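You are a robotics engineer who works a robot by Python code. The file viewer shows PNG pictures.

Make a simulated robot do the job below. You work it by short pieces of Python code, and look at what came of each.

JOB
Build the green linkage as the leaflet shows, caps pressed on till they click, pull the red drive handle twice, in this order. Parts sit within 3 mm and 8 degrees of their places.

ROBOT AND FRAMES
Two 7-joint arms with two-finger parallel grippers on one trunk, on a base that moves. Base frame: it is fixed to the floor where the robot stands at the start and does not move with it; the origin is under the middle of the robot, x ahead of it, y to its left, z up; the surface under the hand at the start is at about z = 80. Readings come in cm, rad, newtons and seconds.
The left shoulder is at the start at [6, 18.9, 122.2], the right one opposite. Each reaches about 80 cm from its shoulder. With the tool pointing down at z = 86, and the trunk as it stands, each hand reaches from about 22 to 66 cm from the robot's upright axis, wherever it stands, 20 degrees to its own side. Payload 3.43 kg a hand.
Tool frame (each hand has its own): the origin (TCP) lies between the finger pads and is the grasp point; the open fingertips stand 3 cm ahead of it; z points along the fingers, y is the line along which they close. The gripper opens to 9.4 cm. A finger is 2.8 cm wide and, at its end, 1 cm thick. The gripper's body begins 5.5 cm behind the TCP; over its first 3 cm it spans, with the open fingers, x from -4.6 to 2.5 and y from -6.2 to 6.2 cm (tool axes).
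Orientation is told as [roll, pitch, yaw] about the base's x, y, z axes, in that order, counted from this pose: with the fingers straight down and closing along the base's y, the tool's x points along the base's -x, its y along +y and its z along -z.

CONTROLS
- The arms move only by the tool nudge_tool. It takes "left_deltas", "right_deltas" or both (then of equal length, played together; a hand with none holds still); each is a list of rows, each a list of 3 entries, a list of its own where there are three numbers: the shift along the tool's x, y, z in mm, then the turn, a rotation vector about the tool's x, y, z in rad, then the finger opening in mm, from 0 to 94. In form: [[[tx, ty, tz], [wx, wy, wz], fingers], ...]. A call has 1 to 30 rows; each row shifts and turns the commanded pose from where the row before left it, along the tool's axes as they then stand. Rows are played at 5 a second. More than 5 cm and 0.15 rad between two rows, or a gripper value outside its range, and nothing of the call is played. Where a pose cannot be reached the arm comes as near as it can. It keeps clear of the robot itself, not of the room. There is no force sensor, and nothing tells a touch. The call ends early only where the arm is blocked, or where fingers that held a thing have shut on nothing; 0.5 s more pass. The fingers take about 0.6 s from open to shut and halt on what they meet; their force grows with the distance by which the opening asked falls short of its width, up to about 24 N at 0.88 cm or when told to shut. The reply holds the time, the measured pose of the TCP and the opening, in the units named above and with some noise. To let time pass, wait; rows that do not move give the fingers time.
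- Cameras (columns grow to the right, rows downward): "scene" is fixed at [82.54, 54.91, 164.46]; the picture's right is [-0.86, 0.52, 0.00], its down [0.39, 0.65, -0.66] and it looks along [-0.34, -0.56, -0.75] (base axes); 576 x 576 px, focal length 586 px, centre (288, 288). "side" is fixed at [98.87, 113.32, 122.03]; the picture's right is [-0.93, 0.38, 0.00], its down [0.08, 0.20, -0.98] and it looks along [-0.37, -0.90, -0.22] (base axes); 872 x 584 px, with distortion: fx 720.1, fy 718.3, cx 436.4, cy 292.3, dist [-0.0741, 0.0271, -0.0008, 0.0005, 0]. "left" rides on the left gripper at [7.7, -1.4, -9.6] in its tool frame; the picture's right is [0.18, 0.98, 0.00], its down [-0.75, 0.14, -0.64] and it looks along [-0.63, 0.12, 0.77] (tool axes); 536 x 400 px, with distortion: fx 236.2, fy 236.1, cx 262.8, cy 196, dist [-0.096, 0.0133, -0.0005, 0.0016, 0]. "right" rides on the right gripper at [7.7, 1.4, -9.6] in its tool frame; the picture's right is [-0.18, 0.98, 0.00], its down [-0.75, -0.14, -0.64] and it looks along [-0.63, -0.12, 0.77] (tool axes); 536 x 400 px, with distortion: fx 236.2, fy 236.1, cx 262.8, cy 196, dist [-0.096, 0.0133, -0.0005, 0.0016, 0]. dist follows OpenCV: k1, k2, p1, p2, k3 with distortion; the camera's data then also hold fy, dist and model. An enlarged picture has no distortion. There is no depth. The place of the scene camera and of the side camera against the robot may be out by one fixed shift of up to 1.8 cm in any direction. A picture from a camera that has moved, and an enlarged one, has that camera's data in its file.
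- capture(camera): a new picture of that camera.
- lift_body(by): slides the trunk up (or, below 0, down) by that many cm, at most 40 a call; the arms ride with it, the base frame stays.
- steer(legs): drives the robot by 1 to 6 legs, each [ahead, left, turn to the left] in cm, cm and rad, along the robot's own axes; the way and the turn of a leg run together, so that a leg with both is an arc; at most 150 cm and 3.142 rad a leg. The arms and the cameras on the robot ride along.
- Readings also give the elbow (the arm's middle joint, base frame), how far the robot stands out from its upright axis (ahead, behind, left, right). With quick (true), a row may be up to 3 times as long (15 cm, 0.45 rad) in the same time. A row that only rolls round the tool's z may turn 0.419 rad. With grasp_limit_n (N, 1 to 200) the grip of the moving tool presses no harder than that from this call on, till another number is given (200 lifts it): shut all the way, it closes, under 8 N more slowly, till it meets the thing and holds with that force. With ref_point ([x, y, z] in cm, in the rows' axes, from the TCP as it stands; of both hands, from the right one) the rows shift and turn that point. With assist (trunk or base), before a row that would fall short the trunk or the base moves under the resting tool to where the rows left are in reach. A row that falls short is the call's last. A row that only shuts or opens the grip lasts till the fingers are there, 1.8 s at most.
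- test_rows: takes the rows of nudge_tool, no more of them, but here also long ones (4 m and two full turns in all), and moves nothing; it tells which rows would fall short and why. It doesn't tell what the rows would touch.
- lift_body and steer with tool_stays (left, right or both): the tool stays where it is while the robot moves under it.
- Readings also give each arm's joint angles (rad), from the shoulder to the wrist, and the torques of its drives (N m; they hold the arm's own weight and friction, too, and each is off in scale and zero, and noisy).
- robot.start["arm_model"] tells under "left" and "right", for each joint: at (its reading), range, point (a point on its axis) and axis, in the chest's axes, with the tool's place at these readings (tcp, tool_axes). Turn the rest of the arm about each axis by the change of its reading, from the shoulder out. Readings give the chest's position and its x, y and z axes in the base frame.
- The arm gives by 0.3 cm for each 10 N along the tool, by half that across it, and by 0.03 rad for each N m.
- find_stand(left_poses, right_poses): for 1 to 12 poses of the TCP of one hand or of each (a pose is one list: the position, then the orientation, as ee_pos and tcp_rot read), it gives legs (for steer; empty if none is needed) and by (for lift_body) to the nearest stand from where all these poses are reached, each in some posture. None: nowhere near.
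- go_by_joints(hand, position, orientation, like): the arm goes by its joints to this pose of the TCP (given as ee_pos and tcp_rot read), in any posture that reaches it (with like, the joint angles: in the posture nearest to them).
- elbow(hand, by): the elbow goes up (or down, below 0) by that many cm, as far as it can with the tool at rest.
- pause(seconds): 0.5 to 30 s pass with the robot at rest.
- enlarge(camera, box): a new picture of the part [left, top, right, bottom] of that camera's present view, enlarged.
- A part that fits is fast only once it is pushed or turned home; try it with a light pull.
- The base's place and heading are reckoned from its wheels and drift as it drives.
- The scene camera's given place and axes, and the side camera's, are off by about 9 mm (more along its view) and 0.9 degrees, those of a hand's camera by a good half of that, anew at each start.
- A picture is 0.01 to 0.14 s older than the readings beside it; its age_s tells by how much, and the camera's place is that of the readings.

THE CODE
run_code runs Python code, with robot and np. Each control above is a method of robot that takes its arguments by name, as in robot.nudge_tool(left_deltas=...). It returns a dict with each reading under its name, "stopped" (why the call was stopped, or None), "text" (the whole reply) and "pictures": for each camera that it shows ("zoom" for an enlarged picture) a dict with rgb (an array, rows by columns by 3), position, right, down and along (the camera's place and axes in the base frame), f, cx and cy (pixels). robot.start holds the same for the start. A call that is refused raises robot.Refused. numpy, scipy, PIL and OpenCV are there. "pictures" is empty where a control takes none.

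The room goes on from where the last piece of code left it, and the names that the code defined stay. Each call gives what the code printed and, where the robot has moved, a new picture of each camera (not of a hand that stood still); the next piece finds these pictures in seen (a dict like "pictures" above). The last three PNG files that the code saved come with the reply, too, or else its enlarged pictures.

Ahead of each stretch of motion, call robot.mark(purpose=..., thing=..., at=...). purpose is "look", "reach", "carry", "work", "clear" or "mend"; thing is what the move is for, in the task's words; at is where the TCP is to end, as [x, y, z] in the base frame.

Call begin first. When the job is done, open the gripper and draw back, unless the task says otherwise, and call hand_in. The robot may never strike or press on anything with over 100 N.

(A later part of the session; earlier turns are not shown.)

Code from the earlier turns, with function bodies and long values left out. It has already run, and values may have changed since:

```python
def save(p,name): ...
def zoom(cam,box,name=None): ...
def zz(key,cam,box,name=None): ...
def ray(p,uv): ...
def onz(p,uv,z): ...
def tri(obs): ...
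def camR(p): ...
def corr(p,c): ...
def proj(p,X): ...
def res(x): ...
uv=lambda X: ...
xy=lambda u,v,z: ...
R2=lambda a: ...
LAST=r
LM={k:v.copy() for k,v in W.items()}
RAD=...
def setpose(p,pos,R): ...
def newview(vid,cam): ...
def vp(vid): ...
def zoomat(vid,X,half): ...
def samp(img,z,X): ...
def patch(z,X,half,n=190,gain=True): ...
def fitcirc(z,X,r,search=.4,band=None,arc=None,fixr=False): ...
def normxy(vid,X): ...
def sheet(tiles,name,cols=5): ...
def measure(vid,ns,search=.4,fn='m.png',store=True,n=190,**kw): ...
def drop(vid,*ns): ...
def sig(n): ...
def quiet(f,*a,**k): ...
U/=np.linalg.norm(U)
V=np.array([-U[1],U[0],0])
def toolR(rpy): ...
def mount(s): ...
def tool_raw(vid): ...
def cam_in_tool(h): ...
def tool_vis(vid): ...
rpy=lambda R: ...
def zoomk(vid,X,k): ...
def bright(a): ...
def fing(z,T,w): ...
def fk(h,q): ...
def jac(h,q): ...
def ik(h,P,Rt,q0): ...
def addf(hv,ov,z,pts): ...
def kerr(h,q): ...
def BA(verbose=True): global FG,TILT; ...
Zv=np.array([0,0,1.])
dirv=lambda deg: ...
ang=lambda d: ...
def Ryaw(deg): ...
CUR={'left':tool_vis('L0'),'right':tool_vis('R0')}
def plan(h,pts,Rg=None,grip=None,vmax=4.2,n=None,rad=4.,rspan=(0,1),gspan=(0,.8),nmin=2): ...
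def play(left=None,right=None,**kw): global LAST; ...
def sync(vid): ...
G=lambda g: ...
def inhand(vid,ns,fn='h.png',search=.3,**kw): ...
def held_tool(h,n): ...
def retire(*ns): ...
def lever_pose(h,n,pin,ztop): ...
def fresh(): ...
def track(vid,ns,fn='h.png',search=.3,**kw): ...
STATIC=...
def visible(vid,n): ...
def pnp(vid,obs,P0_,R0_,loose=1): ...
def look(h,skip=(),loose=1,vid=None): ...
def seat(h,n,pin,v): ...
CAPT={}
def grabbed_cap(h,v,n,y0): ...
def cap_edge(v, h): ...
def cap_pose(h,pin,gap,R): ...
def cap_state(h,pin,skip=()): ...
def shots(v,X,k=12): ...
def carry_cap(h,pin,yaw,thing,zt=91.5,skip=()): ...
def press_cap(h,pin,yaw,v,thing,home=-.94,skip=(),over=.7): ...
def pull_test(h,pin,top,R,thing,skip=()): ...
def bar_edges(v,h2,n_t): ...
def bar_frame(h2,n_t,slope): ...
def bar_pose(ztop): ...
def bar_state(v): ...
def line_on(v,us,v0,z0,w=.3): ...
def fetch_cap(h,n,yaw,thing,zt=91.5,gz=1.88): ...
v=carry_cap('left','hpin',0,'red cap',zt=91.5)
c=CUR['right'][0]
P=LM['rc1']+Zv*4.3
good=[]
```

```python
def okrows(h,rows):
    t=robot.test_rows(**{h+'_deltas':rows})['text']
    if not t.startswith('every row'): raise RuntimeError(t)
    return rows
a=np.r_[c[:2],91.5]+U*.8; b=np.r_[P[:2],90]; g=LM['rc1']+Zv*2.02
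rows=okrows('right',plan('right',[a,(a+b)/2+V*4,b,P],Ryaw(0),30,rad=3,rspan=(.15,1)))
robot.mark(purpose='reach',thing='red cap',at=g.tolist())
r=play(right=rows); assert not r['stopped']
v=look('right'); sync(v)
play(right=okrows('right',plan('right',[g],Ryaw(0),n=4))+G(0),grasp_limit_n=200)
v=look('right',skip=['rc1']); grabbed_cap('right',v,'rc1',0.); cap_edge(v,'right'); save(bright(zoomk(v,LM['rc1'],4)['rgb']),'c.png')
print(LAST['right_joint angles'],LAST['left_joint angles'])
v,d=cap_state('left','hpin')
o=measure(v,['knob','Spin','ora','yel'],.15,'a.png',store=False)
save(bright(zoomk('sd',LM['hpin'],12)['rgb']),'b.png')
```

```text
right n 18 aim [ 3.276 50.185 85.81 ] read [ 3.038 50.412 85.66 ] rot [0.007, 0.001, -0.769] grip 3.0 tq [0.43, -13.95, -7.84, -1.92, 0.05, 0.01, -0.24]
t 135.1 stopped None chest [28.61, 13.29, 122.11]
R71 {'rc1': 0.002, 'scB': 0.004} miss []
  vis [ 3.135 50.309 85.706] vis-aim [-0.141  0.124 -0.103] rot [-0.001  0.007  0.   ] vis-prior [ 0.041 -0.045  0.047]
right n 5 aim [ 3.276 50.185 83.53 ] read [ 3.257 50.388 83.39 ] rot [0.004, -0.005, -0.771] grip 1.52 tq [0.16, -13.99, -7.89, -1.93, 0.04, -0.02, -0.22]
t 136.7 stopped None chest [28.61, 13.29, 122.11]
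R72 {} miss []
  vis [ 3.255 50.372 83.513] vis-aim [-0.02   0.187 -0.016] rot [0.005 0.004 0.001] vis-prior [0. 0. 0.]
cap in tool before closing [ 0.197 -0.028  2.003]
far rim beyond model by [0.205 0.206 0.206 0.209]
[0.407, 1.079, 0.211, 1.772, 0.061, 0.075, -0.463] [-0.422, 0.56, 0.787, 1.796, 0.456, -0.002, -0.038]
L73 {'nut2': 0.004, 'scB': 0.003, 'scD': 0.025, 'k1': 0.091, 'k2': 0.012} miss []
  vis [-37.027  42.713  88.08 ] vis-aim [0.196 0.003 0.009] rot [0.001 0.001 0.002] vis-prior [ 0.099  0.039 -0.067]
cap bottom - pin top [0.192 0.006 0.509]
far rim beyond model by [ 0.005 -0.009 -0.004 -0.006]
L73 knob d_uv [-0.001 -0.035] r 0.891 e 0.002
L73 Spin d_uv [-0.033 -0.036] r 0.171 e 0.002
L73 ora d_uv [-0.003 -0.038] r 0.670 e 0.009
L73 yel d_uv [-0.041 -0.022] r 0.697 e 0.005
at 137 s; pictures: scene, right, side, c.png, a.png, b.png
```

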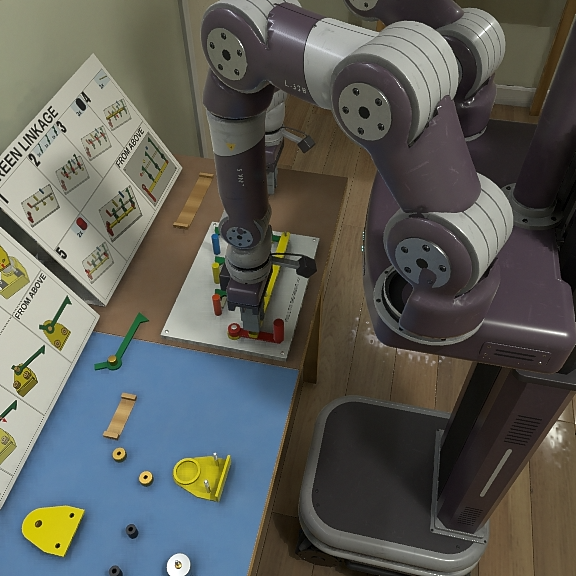

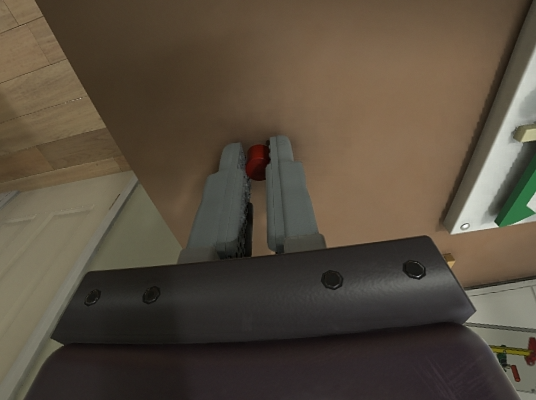

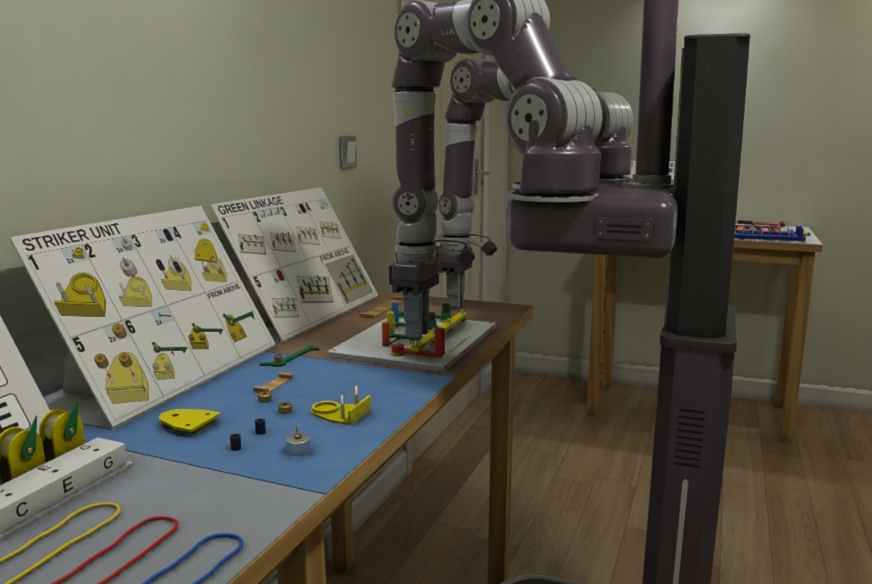

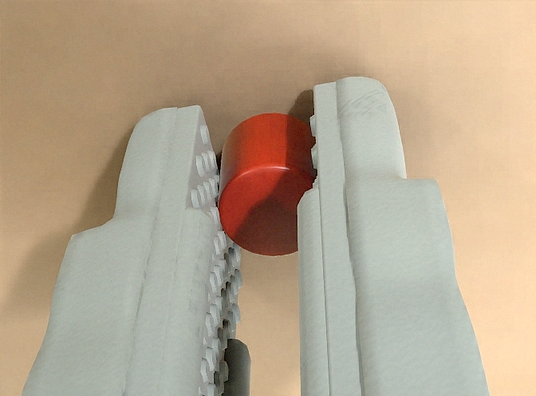

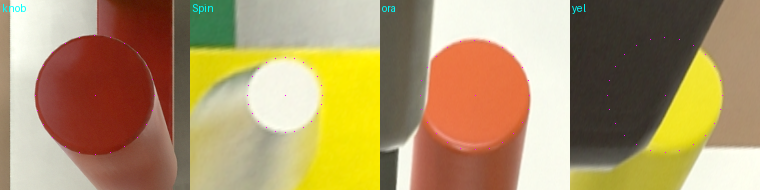

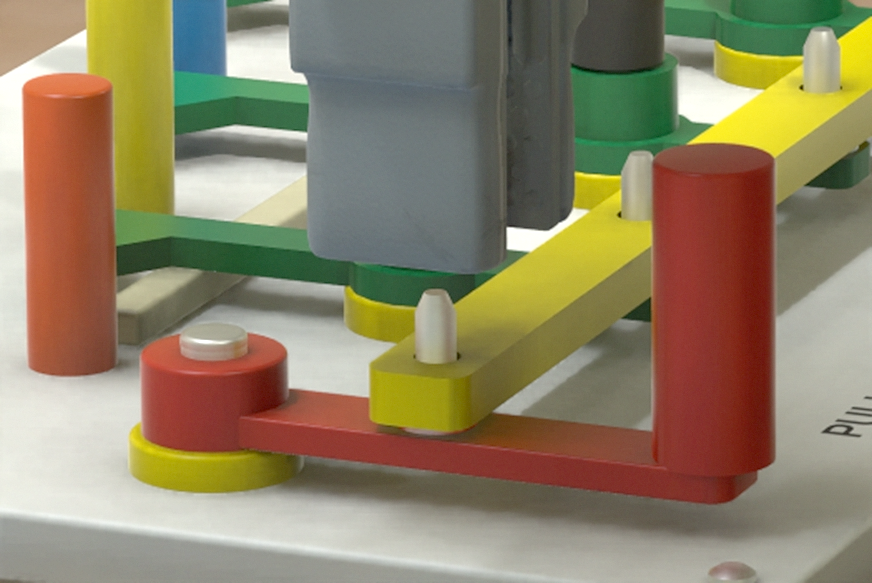

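```python
CAPT['right'][0]-=.2
STATIC.remove('k1'); STATIC+=['Spin','knob']; RAD['knob']=.88
v,d=cap_state('left','hpin'); sync(v); R=Ryaw(0)
robot.mark(purpose='work',thing='red cap',at=cap_pose('left','hpin',-.94,R).tolist())
play(okrows('left',plan('left',[cap_pose('left','hpin',.2,R)+U*.03],R,n=2)))
v,d=cap_state('left','hpin')
if np.linalg.norm(d[:2])<.1:
    play(okrows('left',plan('left',[CUR['left'][0]-Zv*.95],n=4)))
    v,d=cap_state('left','hpin')
shots(v,LM['hpin']); print(LAST['left_joint angles'])
```

```text
L74 {'nut2': 0.001, 'scD': 0.023, 'k2': 0.009, 'Spin': 0.01, 'knob': 0.007} miss ['scB']
  vis [-37.012  42.735  88.106] vis-aim [0.211 0.025 0.035] rot [-0.002  0.002  0.002] vis-prior [ 0.118  0.09  -0.017]
cap bottom - pin top [0.206 0.019 0.535]
far rim beyond model by [ 0.005 -0.009 -0.004 -0.006]
left n 2 aim [-37.193  42.71   87.771] read [-37.306  42.694  87.8  ] rot [0.004, 0.002, -0.769] grip 1.49 tq [-0.73, -10.16, -5.4, 0.16, 0.08, 0.05, 0.13]
t 138.3 stopped None chest [28.61, 13.29, 122.11]
L75 {'nut2': 0.004, 'scB': 0.017, 'scD': 0.022, 'k2': 0.013, 'Spin': 0.011, 'knob': 0.01} miss []
  vis [-37.296  42.744  87.676] vis-aim [-0.103  0.033 -0.096] rot [-0.001  0.001  0.002] vis-prior [0.074 0.004 0.045]
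cap bottom - pin top [-0.076  0.031  0.104]
far rim beyond model by [-0.01  -0.009 -0.004 -0.006]
left n 4 aim [-37.193  42.71   86.821] read [-37.313  42.701  86.78 ] rot [0.004, 0.002, -0.769] grip 1.49 tq [-0.23, -10.84, -4.86, -0.16, 0.02, 0.28, 0.1]
t 139.4 stopped None chest [28.61, 13.28, 122.11]
L76 {'nut2': 0.0, 'scD': 0.021, 'k2': 0.009, 'Spin': 0.014, 'knob': 0.01} miss ['scB']
  vis [-37.243  42.701  86.765] vis-aim [-0.05  -0.009 -0.057] rot [-0.002  0.002  0.002] vis-prior [-0.025  0.112  0.004]
cap bottom - pin top [-0.026 -0.016 -0.807]
far rim beyond model by [ 0.02   0.021 -0.004 -0.006]
[-0.415, 0.555, 0.878, 1.712, 0.452, -0.002, -0.04]
at 139 s; pictures: scene, left, side, a.png, b.png
```

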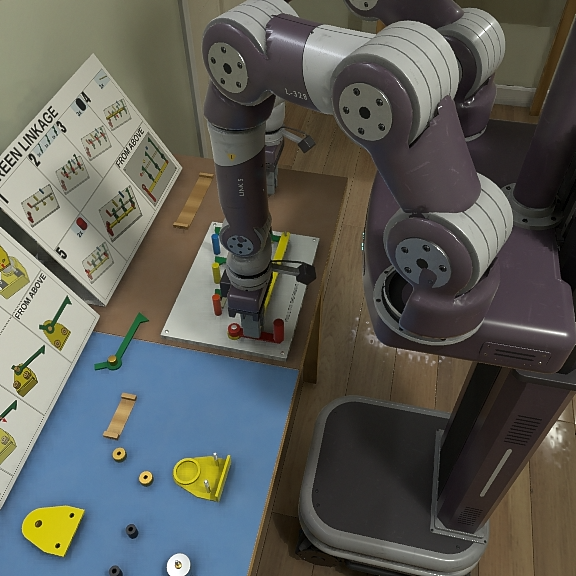

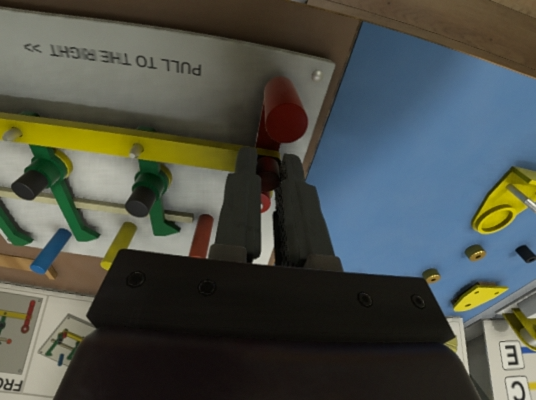

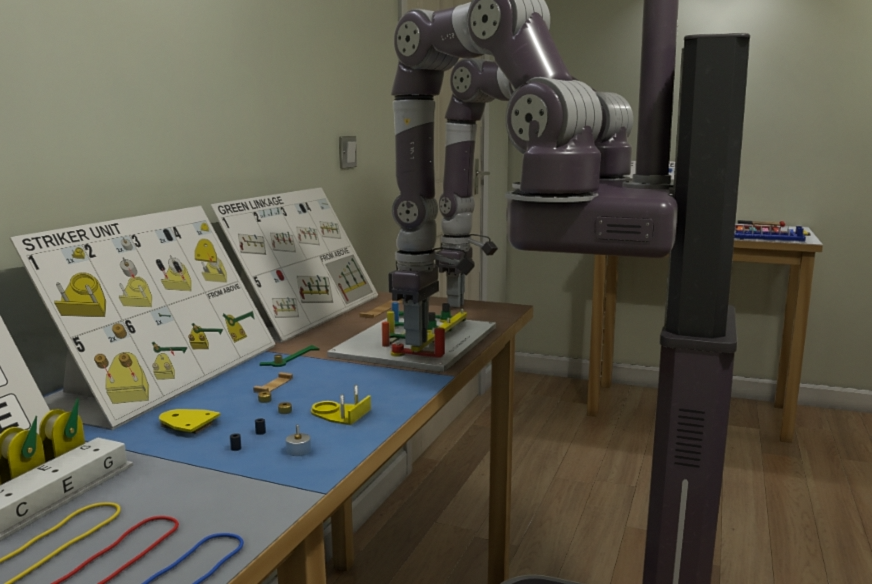

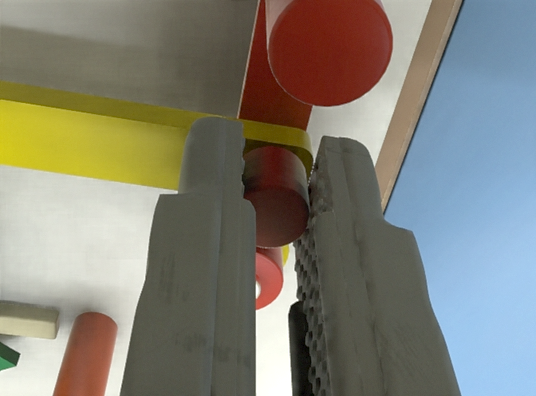

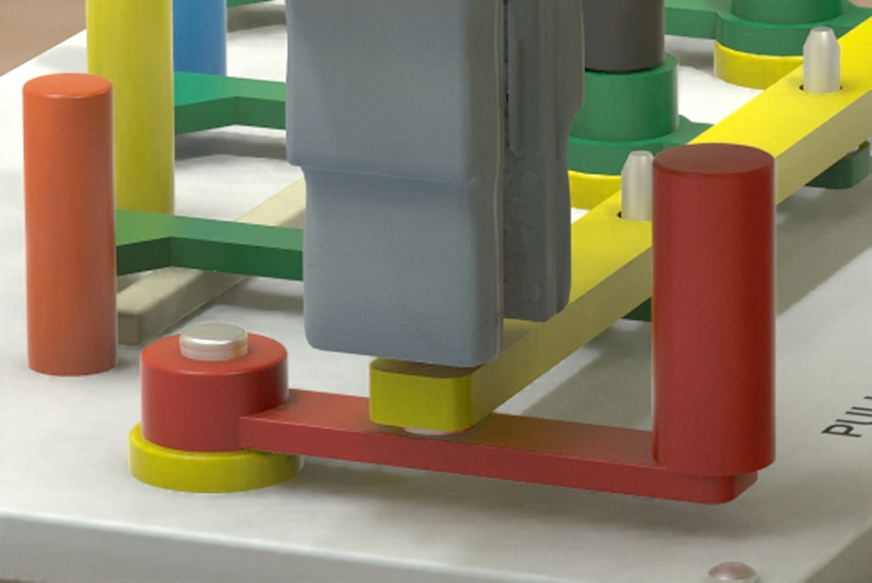

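```python
play(okrows('left',plan('left',[CUR['left'][0]-Zv*.85],n=5)))
v,d1=cap_state('left','hpin'); shots(v,LM['hpin'])
```

```text
left n 5 aim [-37.193  42.71   85.971] read [-37.25   42.608  86.34 ] rot [0.0, 0.0, -0.771] grip 1.51 tq [-0.04, -5.83, -2.29, 0.42, 0.09, -0.03, 0.15]
t 140.7 stopped None chest [28.44, 13.28, 122.03]
L77 {'nut2': 0.003, 'scD': 0.024, 'k2': 0.011, 'Spin': 0.011, 'knob': 0.008} miss []
  vis [-37.23   42.742  86.343] vis-aim [-0.037  0.032  0.372] rot [ 0.    -0.001  0.001] vis-prior [ 0.13  -0.012  0.025]
cap bottom - pin top [-0.005  0.034 -1.228]
far rim beyond model by [0.25  0.266 0.271 0.244]
at 141 s; pictures: scene, left, side, a.png, b.png
```

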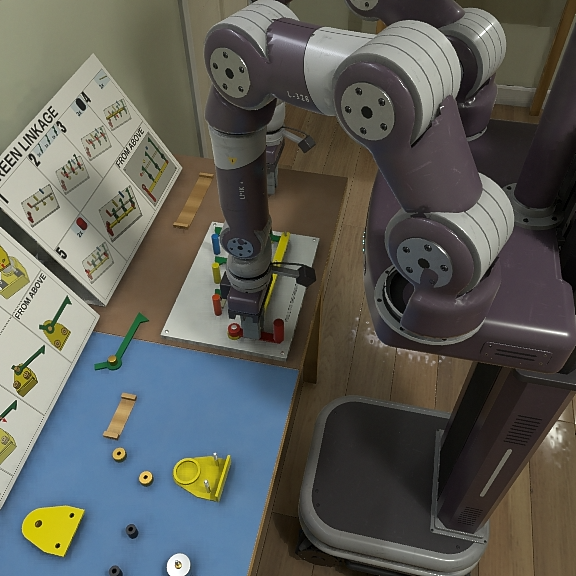

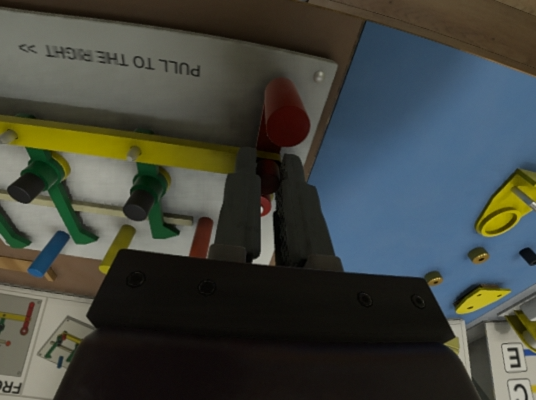

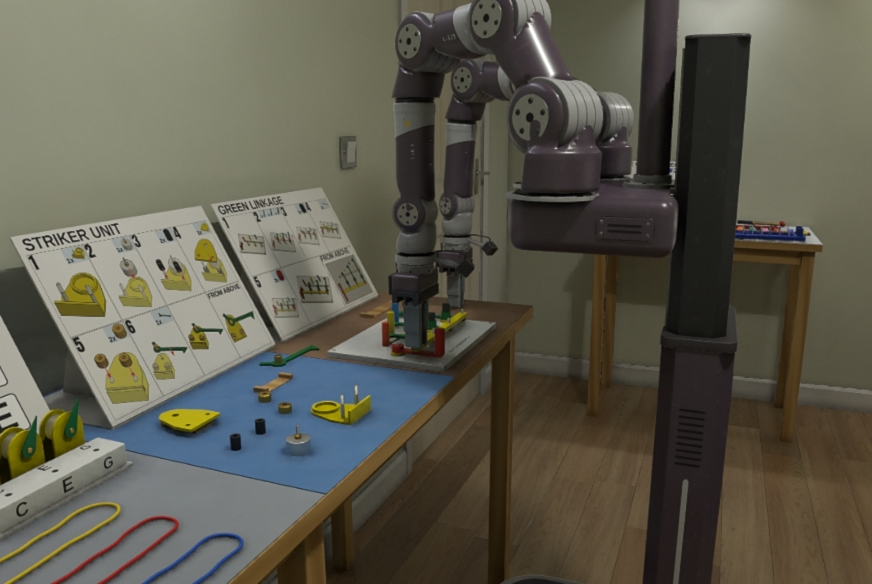

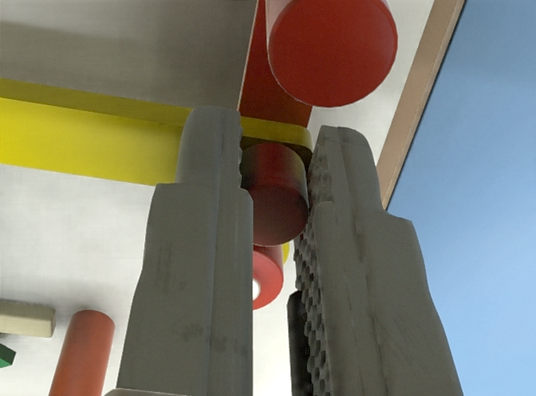

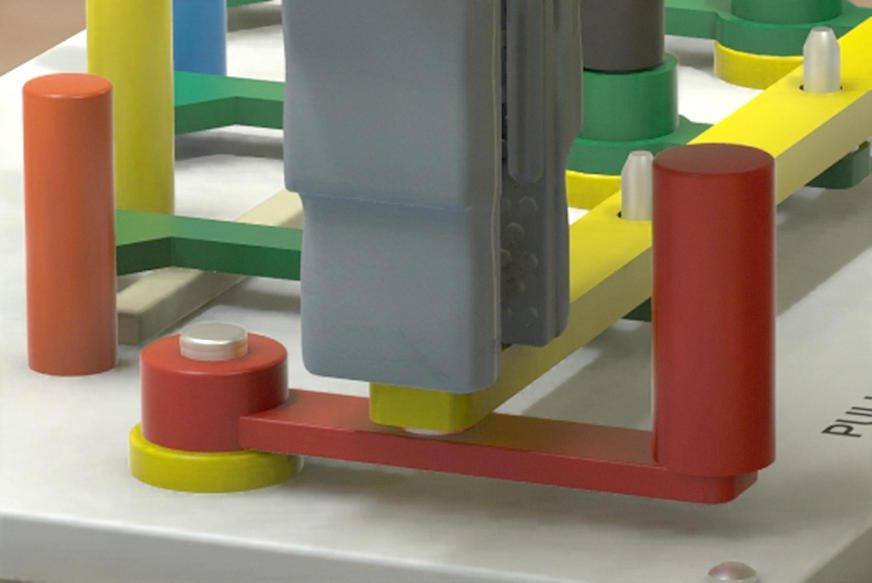

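```python
def top_press(h,pin,R,thing,over=.85,skip=(),unload=0.):
    top=np.r_[LM[pin][:2],LM[pin][2]-.9+1.5+3]
    robot.mark(purpose='work',thing=thing,at=top.tolist())
    play(**{h:[[[0,0,-10*unload],[0,0,0],24.]]})
    play(**{h:okrows(h,plan(h,[top+Zv*.55],R,n=3))+G(0)})
    play(**{h:okrows(h,plan(h,[top-Zv*over],R,n=6))})
    v=look(h,skip=[pin]+list(skip)); print('tip above home',tool_vis(v)[0][2]-top[2]); shots(v,LM[pin]); return v,top
v,top=top_press('left','hpin',R,'red cap',over=.9,unload=.4)
```

```text
left n 1 aim [-37.193  42.71   86.371] read [-37.243  42.615  86.32 ] rot [0.0, 0.0, -0.771] grip 2.38 tq [-0.74, -9.57, -5.1, 0.12, 0.11, 0.07, 0.15]
t 141.3 stopped None chest [28.46, 13.28, 122.04]
left n 4 aim [-37.223  42.748  88.471] read [-37.37   42.631  88.42 ] rot [0.001, 0.0, -0.771] grip 0.0 tq [-0.39, -10.49, -5.1, -0.22, 0.05, 0.12, 0.11]
t 142.8 stopped None chest [28.47, 13.28, 122.06]
left n 6 aim [-37.223  42.748  87.021] read [-37.285  42.644  87.87 ] rot [0.0, -0.006, -0.77] grip 0.0 tq [-1.15, -1.96, -0.23, 0.76, 0.06, 0.14, 0.12]
t 144.2 stopped None chest [28.44, 13.38, 122.06]
L78 {'nut2': 0.002, 'scD': 0.022, 'k2': 0.004, 'Spin': 0.098, 'knob': 0.013} miss ['scB']
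  vis [-37.265  42.729  87.903] vis-aim [-0.042 -0.019  0.882] rot [0.005 0.001 0.001] vis-prior [ 0.043 -0.067  0.086]
tip above home -0.01796435566478749
at 144 s; pictures: scene, left, side, a.png, b.png
```

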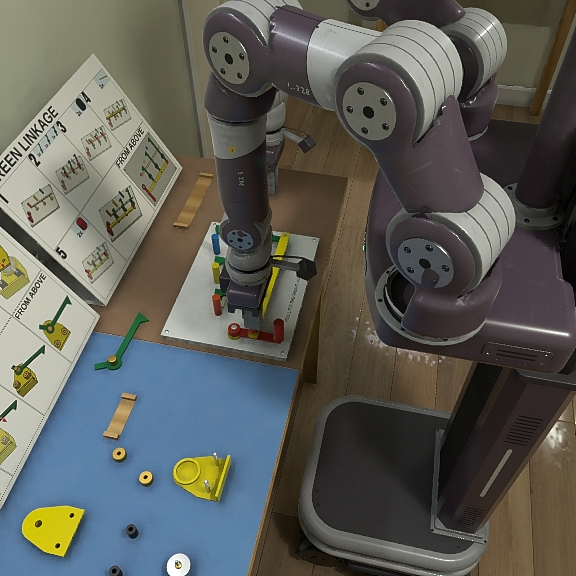

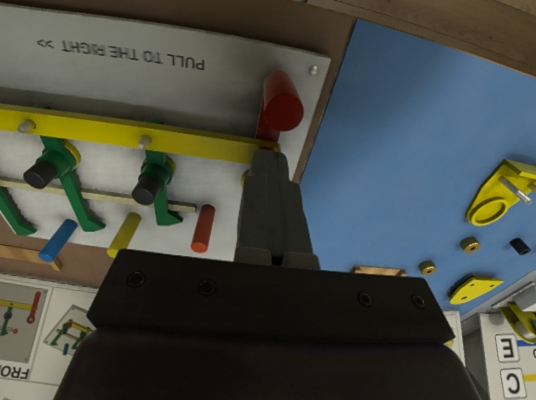

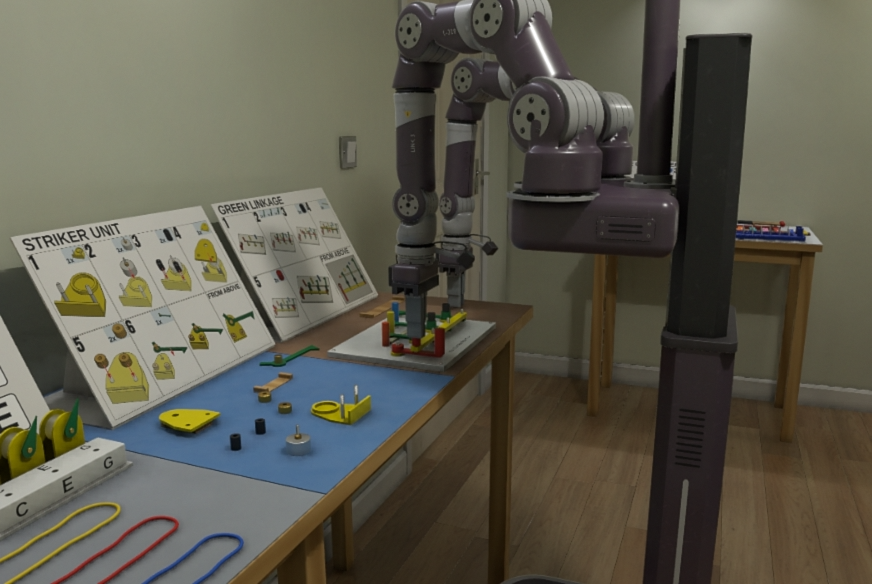

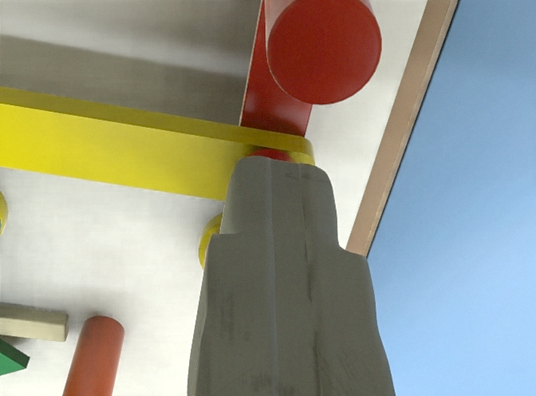

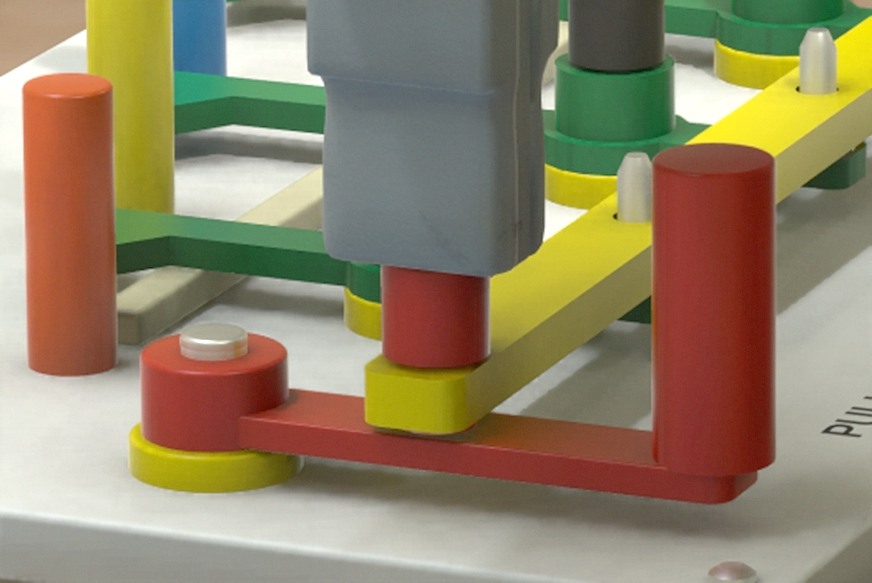

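```python
STATIC.remove('Spin')
v,ok=pull_test('left','hpin',top,R,'red cap'); print(ok,LAST['left_joint angles'])
```

```text
left n 4 aim [-37.223  42.748  88.321] read [-37.385  42.574  88.2  ] rot [0.003, 0.002, -0.77] grip 2.7 tq [-0.27, -10.12, -5.36, -0.33, 0.04, 0.16, 0.1]
t 145.2 stopped None chest [28.52, 13.13, 122.07]
left n 4 aim [-37.223  42.748  86.821] read [-37.285  42.658  86.69 ] rot [0.006, 0.002, -0.772] grip 1.5 tq [0.22, -10.88, -4.92, -0.24, 0.01, 0.06, 0.12]
t 146.7 stopped None chest [28.5, 13.1, 122.08]
L79 {'nut2': 0.001, 'scD': 0.023, 'k2': 0.003, 'knob': 0.009} miss ['scB']
  vis [-37.224  42.734  86.719] vis-aim [-0.001 -0.014 -0.102] rot [-0.004  0.005  0.001] vis-prior [ 0.006  0.024 -0.023]
left n 2 aim [-37.223  42.748  87.141] read [-37.327  42.729  87.1  ] rot [0.004, 0.0, -0.772] grip 1.5 tq [-0.22, -10.36, -5.32, 0.11, 0.03, 0.16, 0.08]
t 147.5 stopped None chest [28.51, 13.16, 122.08]
L80 {'nut2': 0.001, 'scD': 0.023, 'k2': 0.003, 'knob': 0.01} miss ['scB']
  vis [-37.199  42.728  87.053] vis-aim [ 0.024 -0.02  -0.088] rot [-0.002  0.004  0.001] vis-prior [-0.059  0.047  0.018]
rise 0.333811274675071
False [-0.417, 0.571, 0.834, 1.742, 0.443, -0.005, -0.031]
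at 148 s; pictures: scene, left, side, a.png, b.png
```

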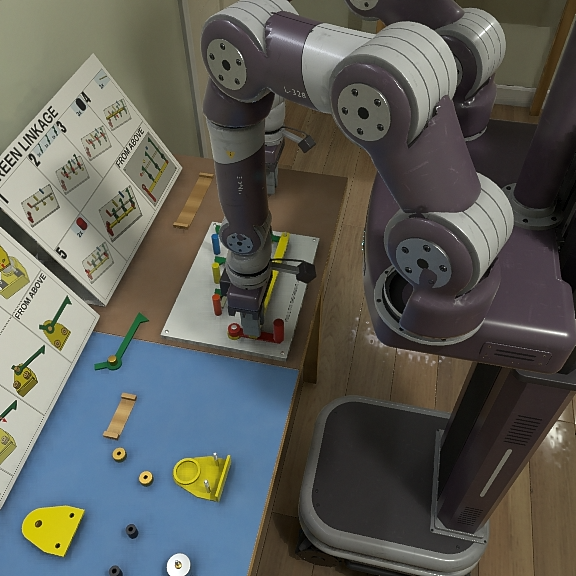

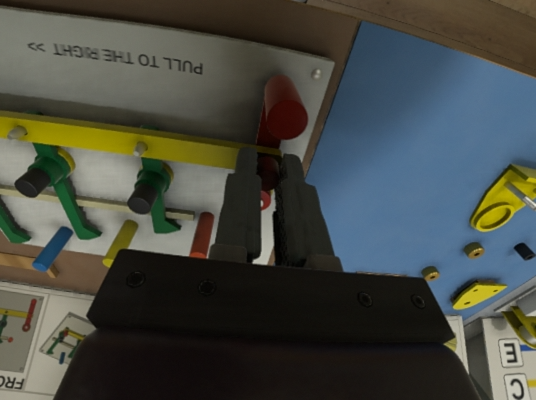

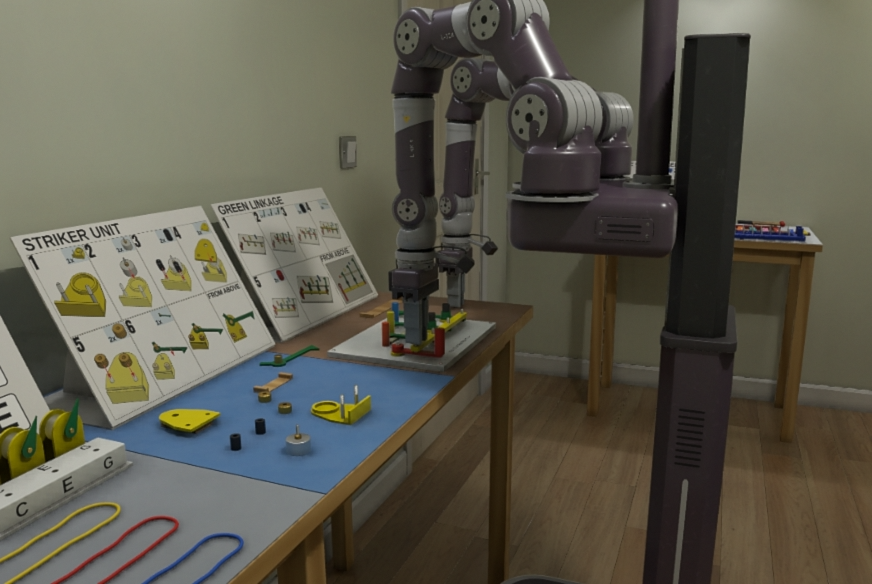

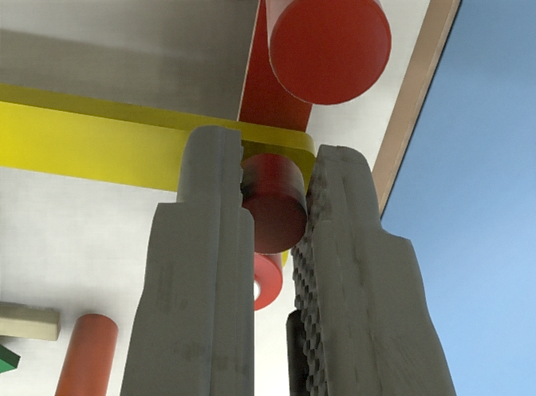

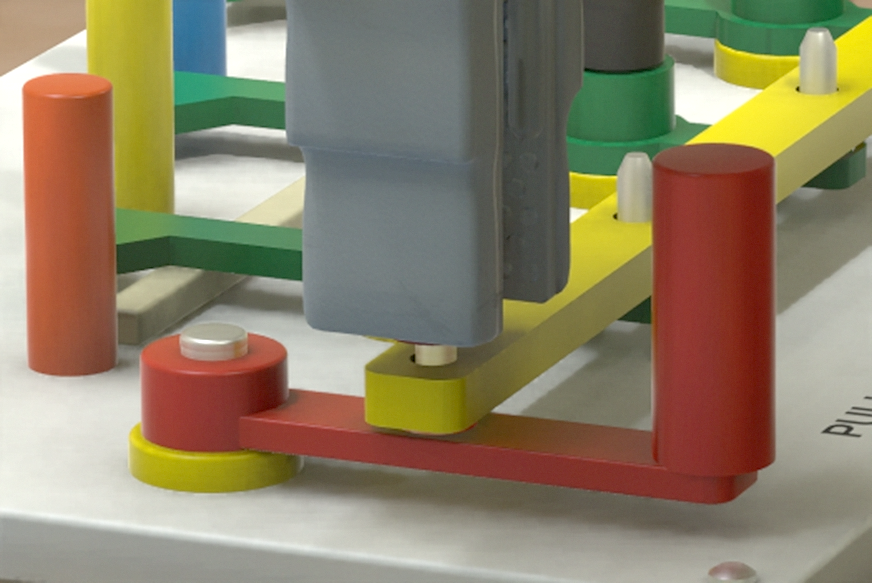

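```python
CAPT['left']=np.array([-.01,0,1.86]); cap_edge(v,'left')
c=CUR['left'][0]
robot.mark(purpose='work',thing='red cap',at=(c+Zv*1.15).tolist())
play(okrows('left',plan('left',[c+Zv*1.15],n=3))); v,d=cap_state('left','hpin')
c=CUR['left'][0]-xy(d[0],d[1],0)*.6
play(okrows('left',plan('left',[c-Zv*.3,c-Zv*(d[2]+.68)],n=5,rad=.1))); v,d=cap_state('left','hpin')
assert d[2]<-.5
play(G(24)); save(bright(zoomk('sd',LM['hpin'],12)['rgb']),'c.png')
play(okrows('left',plan('left',[top+Zv*.55],R,n=3))+G(0))
save(bright(zoomk('sd',LM['hpin'],12)['rgb']),'c.png')
play(okrows('left',plan('left',[top-Zv*.85],R,n=7)))
v=look('left',skip=['hpin']); print('tip above home',tool_vis(v)[0][2]-top[2]); save(bright(zoomk('sd',LM['hpin'],12)['rgb']),'b.png')
```

```text
far rim beyond model by [0.    0.126 0.006 0.004]
left n 3 aim [-37.223  42.748  88.291] read [-37.228  42.714  88.13 ] rot [0.004, 0.002, -0.772] grip 1.5 tq [-0.62, -10.23, -5.26, -0.07, 0.07, 0.16, 0.12]
t 148.5 stopped None chest [28.54, 13.13, 122.08]
L81 {'nut2': 0.002, 'scD': 0.023, 'k2': 0.002, 'knob': 0.006} miss ['scB']
  vis [-37.244  42.762  88.187] vis-aim [-0.02   0.014 -0.104] rot [-0.004  0.004  0.001] vis-prior [-0.016 -0.03  -0.045]
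cap bottom - pin top [-0.035  0.011  0.556]
far rim beyond model by [0.015 0.001 0.016 0.019]
left n 5 aim [-37.202  42.742  87.055] read [-37.219  42.848  86.91 ] rot [0.004, 0.002, -0.772] grip 1.5 tq [-0.18, -11.22, -5.01, -0.48, 0.04, 0.05, 0.11]
t 149.9 stopped None chest [28.53, 13.14, 122.08]
L82 {'nut2': 0.002, 'scD': 0.025, 'k2': 0.003, 'knob': 0.009} miss ['scB']
  vis [-37.227  42.788  86.961] vis-aim [-0.025  0.047 -0.093] rot [-0.004  0.004  0.001] vis-prior [ 0.018 -0.03   0.037]
cap bottom - pin top [-0.017  0.038 -0.669]
far rim beyond model by [0.04  0.151 0.006 0.019]
left n 1 aim [-37.202  42.742  87.055] read [-37.206  42.791  86.95 ] rot [0.007, -0.004, -0.772] grip 2.4 tq [-0.48, -10.26, -5.21, -0.06, 0.05, 0.07, 0.1]
t 150.5 stopped None chest [28.53, 13.13, 122.08]
left n 4 aim [-37.223  42.748  88.471] read [-37.213  42.756  88.35 ] rot [0.007, -0.004, -0.772] grip 0.0 tq [-0.54, -10.84, -5.27, 0.09, 0.07, 0.12, 0.13]
t 152.3 stopped None chest [28.54, 13.13, 122.08]
left n 7 aim [-37.223  42.748  87.071] read [-37.214  42.657  87.89 ] rot [0.004, -0.004, -0.77] grip 0.0 tq [-1.64, -1.79, 0.14, 0.15, 0.13, 0.03, 0.15]
t 153.9 stopped None chest [28.39, 13.48, 122.17]
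L83 {'nut2': 0.002, 'scD': 0.023, 'k2': 0.003, 'knob': 0.009} miss ['scB']
  vis [-37.247  42.758  87.901] vis-aim [-0.024  0.01   0.83 ] rot [0.004 0.003 0.001] vis-prior [0.031 0.037 0.058]
tip above home -0.020139209017472126
at 154 s; pictures: scene, left, side, c.png, b.png
```

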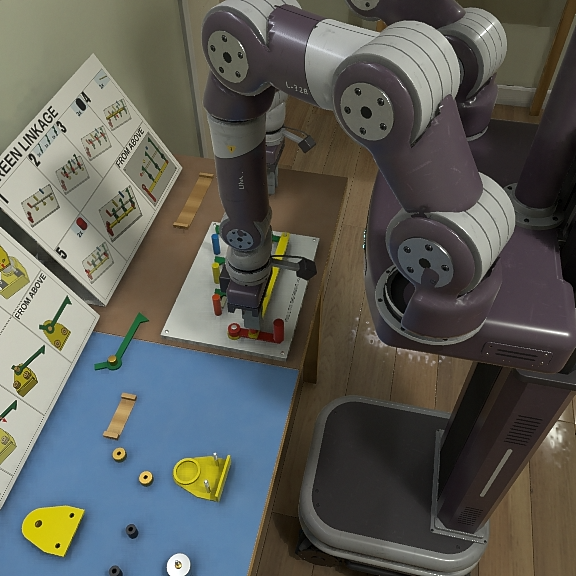

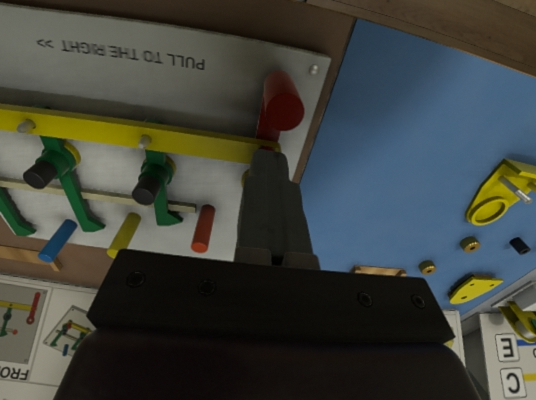

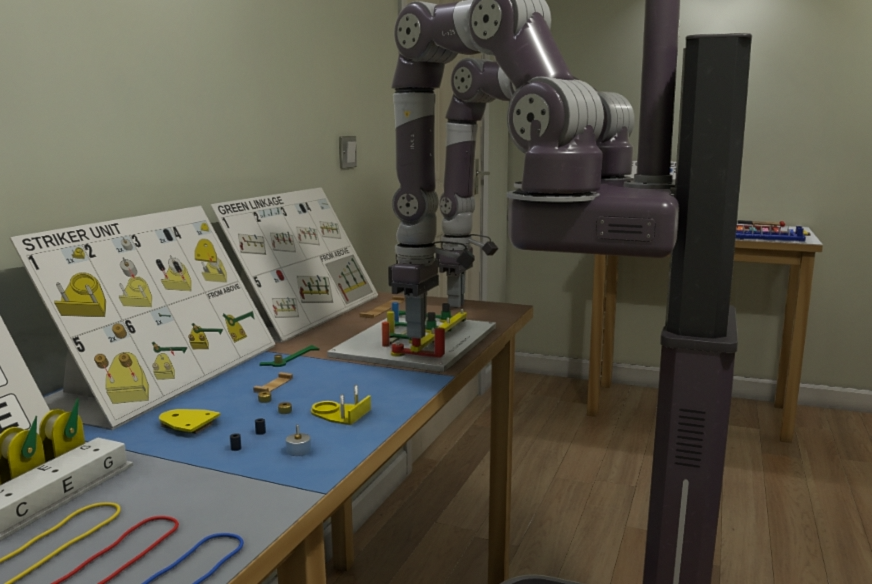

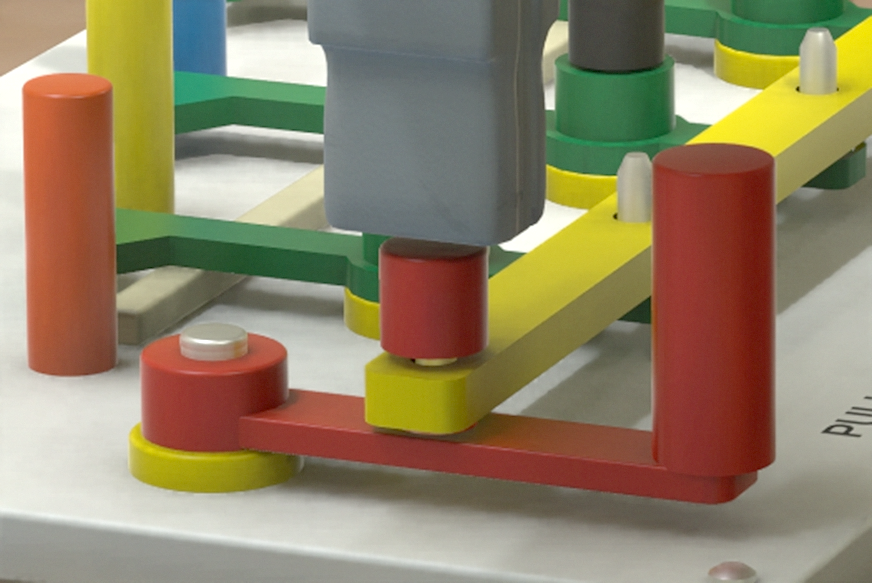

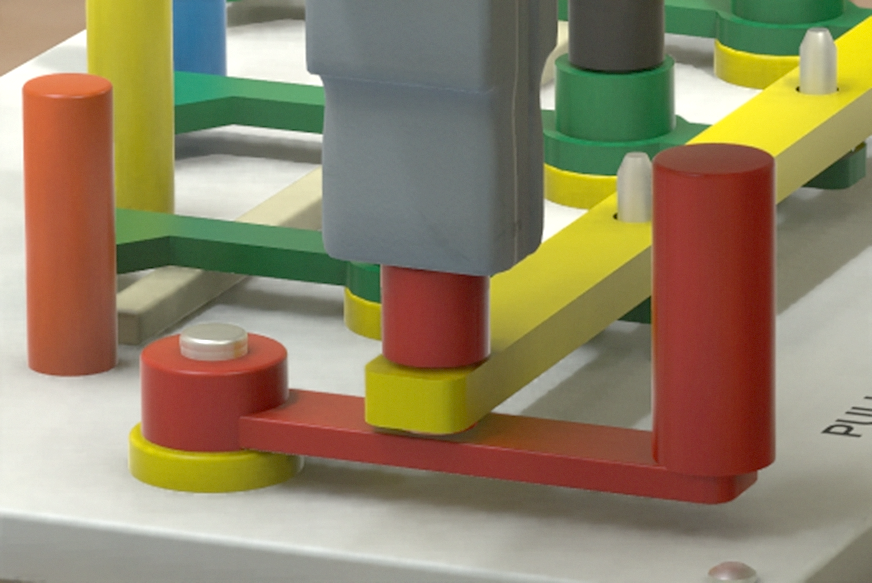

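```python
def pull_test(h,pin,top,R,thing,skip=(),pull=.24):
    g=top-Zv*1.0
    robot.mark(purpose='work',thing=thing,at=g.tolist())
    play(**{h:okrows(h,plan(h,[top+Zv*.4],R,n=3))+G(27)})
    save(bright(zoomk('sd',LM[pin],12)['rgb']),'c.png')
    play(**{h:okrows(h,plan(h,[g],R,n=3))+G(0)})
    v=look(h,skip=[pin]+list(skip)); z0=tool_vis(v)[0][2]
    play(**{h:plan(h,[CUR[h][0]+Zv*pull],n=2)})
    v=look(h,skip=[pin]+list(skip)); dz=tool_vis(v)[0][2]-z0; print('rise',dz); shots(v,LM[pin]); return v,dz<.08
v,ok=pull_test('left','hpin',top,R,'red cap'); print(ok,LAST['left_joint angles'])
```

```text
left n 4 aim [-37.223  42.748  88.321] read [-37.221  42.735  88.29 ] rot [0.005, 0.002, -0.772] grip 2.69 tq [-0.36, -10.21, -5.39, -0.07, 0.07, 0.1, 0.1]
t 155.0 stopped None chest [28.49, 13.21, 122.08]
left n 4 aim [-37.223  42.748  86.921] read [-37.306  42.708  86.91 ] rot [0.008, 0.003, -0.772] grip 1.49 tq [0.16, -11.02, -5.03, -0.23, 0.02, 0.05, 0.15]
t 156.5 stopped None chest [28.47, 13.18, 122.09]
L84 {'nut2': 0.004, 'scD': 0.025, 'k2': 0.007, 'knob': 0.011} miss []
  vis [-37.222  42.768  86.843] vis-aim [ 0.001  0.02  -0.078] rot [-0.003  0.007  0.   ] vis-prior [0.086 0.027 0.09 ]
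left n 2 aim [-37.223  42.748  87.161] read [-37.299  42.701  86.91 ] rot [0.008, 0.003, -0.772] grip 1.48 tq [-0.3, -12.08, -5.67, 0.29, 0.05, 0.27, 0.16]
t 157.0 stopped None chest [28.53, 13.17, 122.08]
L85 {'nut2': 0.002, 'scD': 0.024, 'k2': 0.004, 'knob': 0.01} miss []
  vis [-37.218  42.763  86.844] vis-aim [ 0.006  0.015 -0.317] rot [-0.002  0.007  0.   ] vis-prior [0.086 0.017 0.091]
rise 0.0012559031622032535
True [-0.419, 0.586, 0.82, 1.751, 0.436, -0.012, -0.023]
at 157 s; pictures: scene, left, side, c.png, a.png, b.png
```

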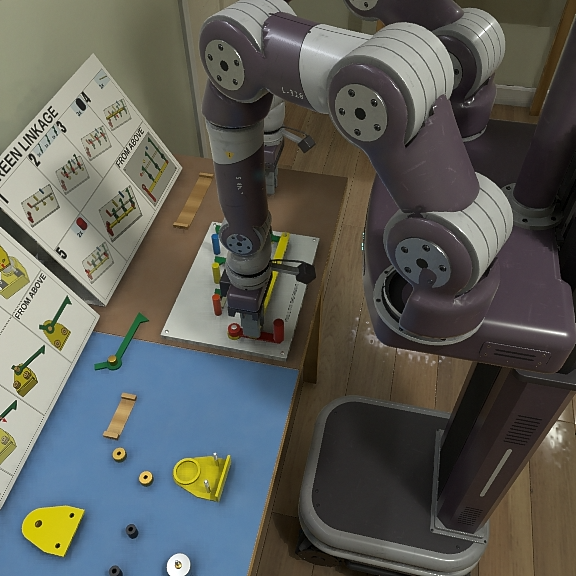

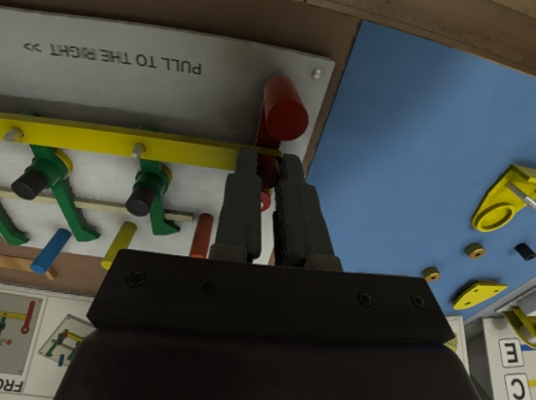

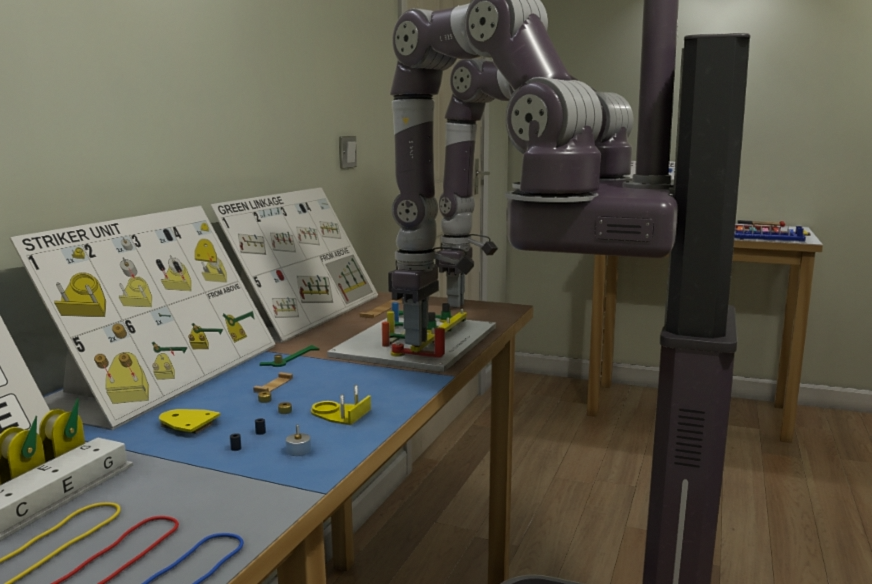

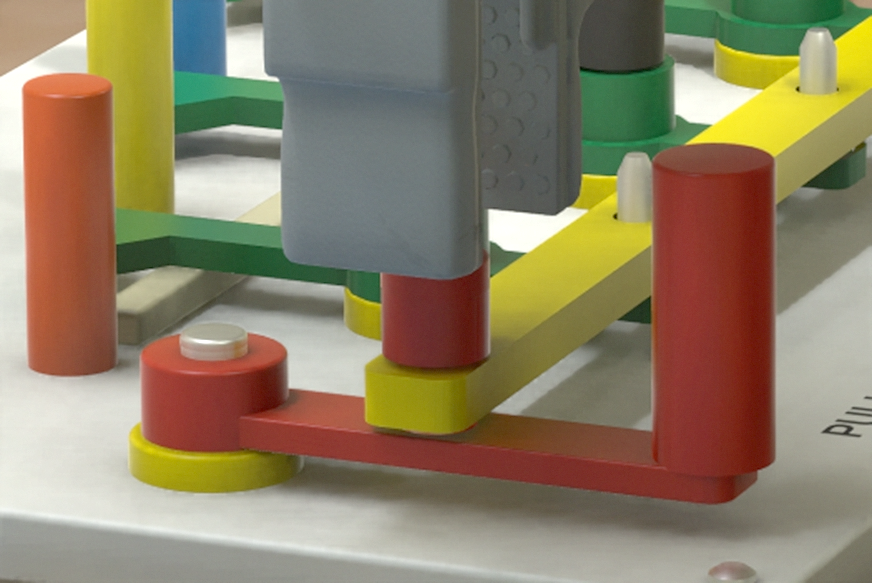

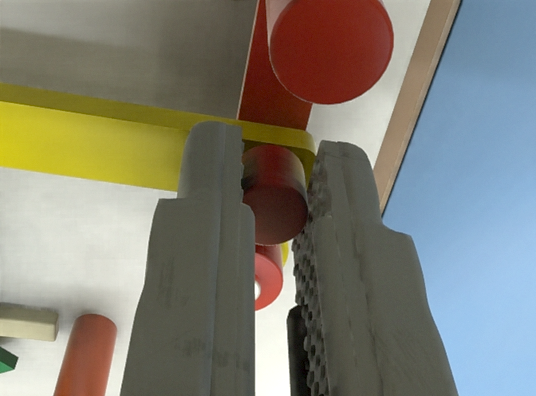

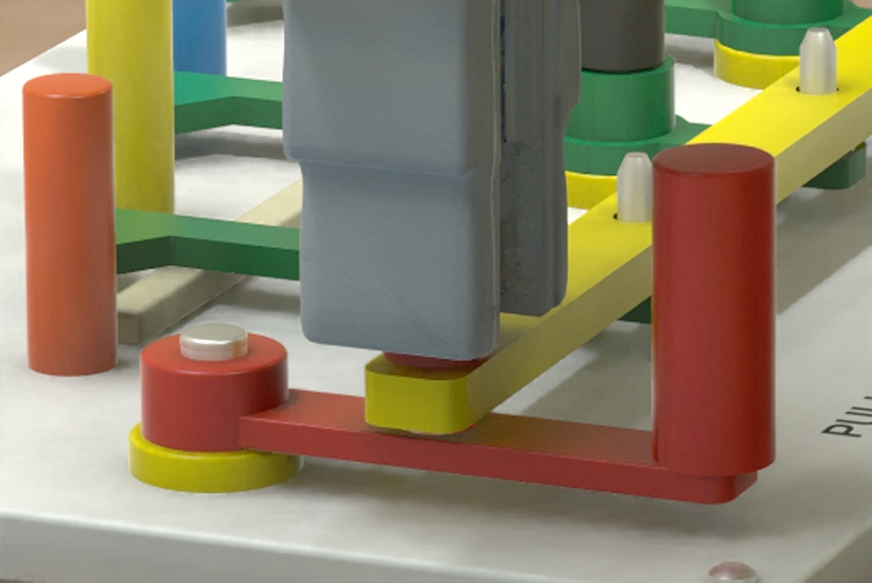

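```python
robot.mark(purpose='clear',thing='red cap',at=CUR['left'][0].tolist())
play(G(36))
K=np.r_[LM['knob'][:2],87.2]
robot.mark(purpose='reach',thing='red drive handle',at=K.tolist())
play(okrows('left',plan('left',[K],R,n=5)))
fresh(); o=measure('sc',['Lpin','Mpin'],.15,'c.png',store=False); print(uv(o['Lpin'][0]),uv(o['Mpin'][0]))
if np.linalg.norm(o['Lpin'][0]-LM['Lpin'])<.2 and abs(o['Lpin'][1]-.168)<.02: LM['Lpin']=o['Lpin'][0]
v=carry_cap('right','Lpin',0,'red cap',zt=91)
print(LAST['right_joint angles'],LAST['left_joint angles'])
```

```text
left n 1 aim [-37.223  42.748  87.161] read [-37.256  42.771  86.93 ] rot [-0.001, 0.003, -0.771] grip 3.58 tq [-0.68, -10.4, -5.2, 0.13, 0.09, 0.12, 0.14]
t 157.8 stopped None chest [28.52, 13.19, 122.09]
left n 5 aim [-37.232  38.336  87.2  ] read [-37.281  38.26   87.08 ] rot [0.002, 0.0, -0.771] grip 3.58 tq [0.01, -8.02, -5.39, -0.38, 0.01, 0.18, 0.07]
t 159.1 stopped None chest [28.47, 13.24, 122.09]
sc Lpin d_uv [0.041 0.002] r 0.126 e 0.008
sc Mpin d_uv [-0.105  0.064] r 0.228 e 0.009
[-13.164  42.8    84.321] [-21.336  42.781  84.338]
right n 12 aim [-13.205  42.794  88.273] read [-13.256  42.666  88.1  ] rot [-0.006, 0.002, -0.773] grip 1.52 tq [-0.02, -10.98, -6.41, -0.43, 0.07, 0.07, -0.26]
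t 162.6 stopped None chest [28.41, 13.39, 122.06]
R86 {'scA': 0.002, 'k2': 0.001} miss ['scC']
  vis [-13.108  42.655  88.186] vis-aim [ 0.097 -0.139 -0.087] rot [-0.002 -0.007  0.001] vis-prior [ 0.009 -0.002 -0.044]
cap bottom - pin top [ 0.12  -0.147  0.413]
far rim beyond model by [0.045 0.116 0.231 0.399]
[-0.094, 0.792, 0.4, 2.14, 0.031, -0.188, 0.07] [-0.483, 0.291, 1.229, 1.621, 0.469, 0.0, 0.007]
at 163 s; pictures: scene, right, left, side, c.png, a.png, b.png
```

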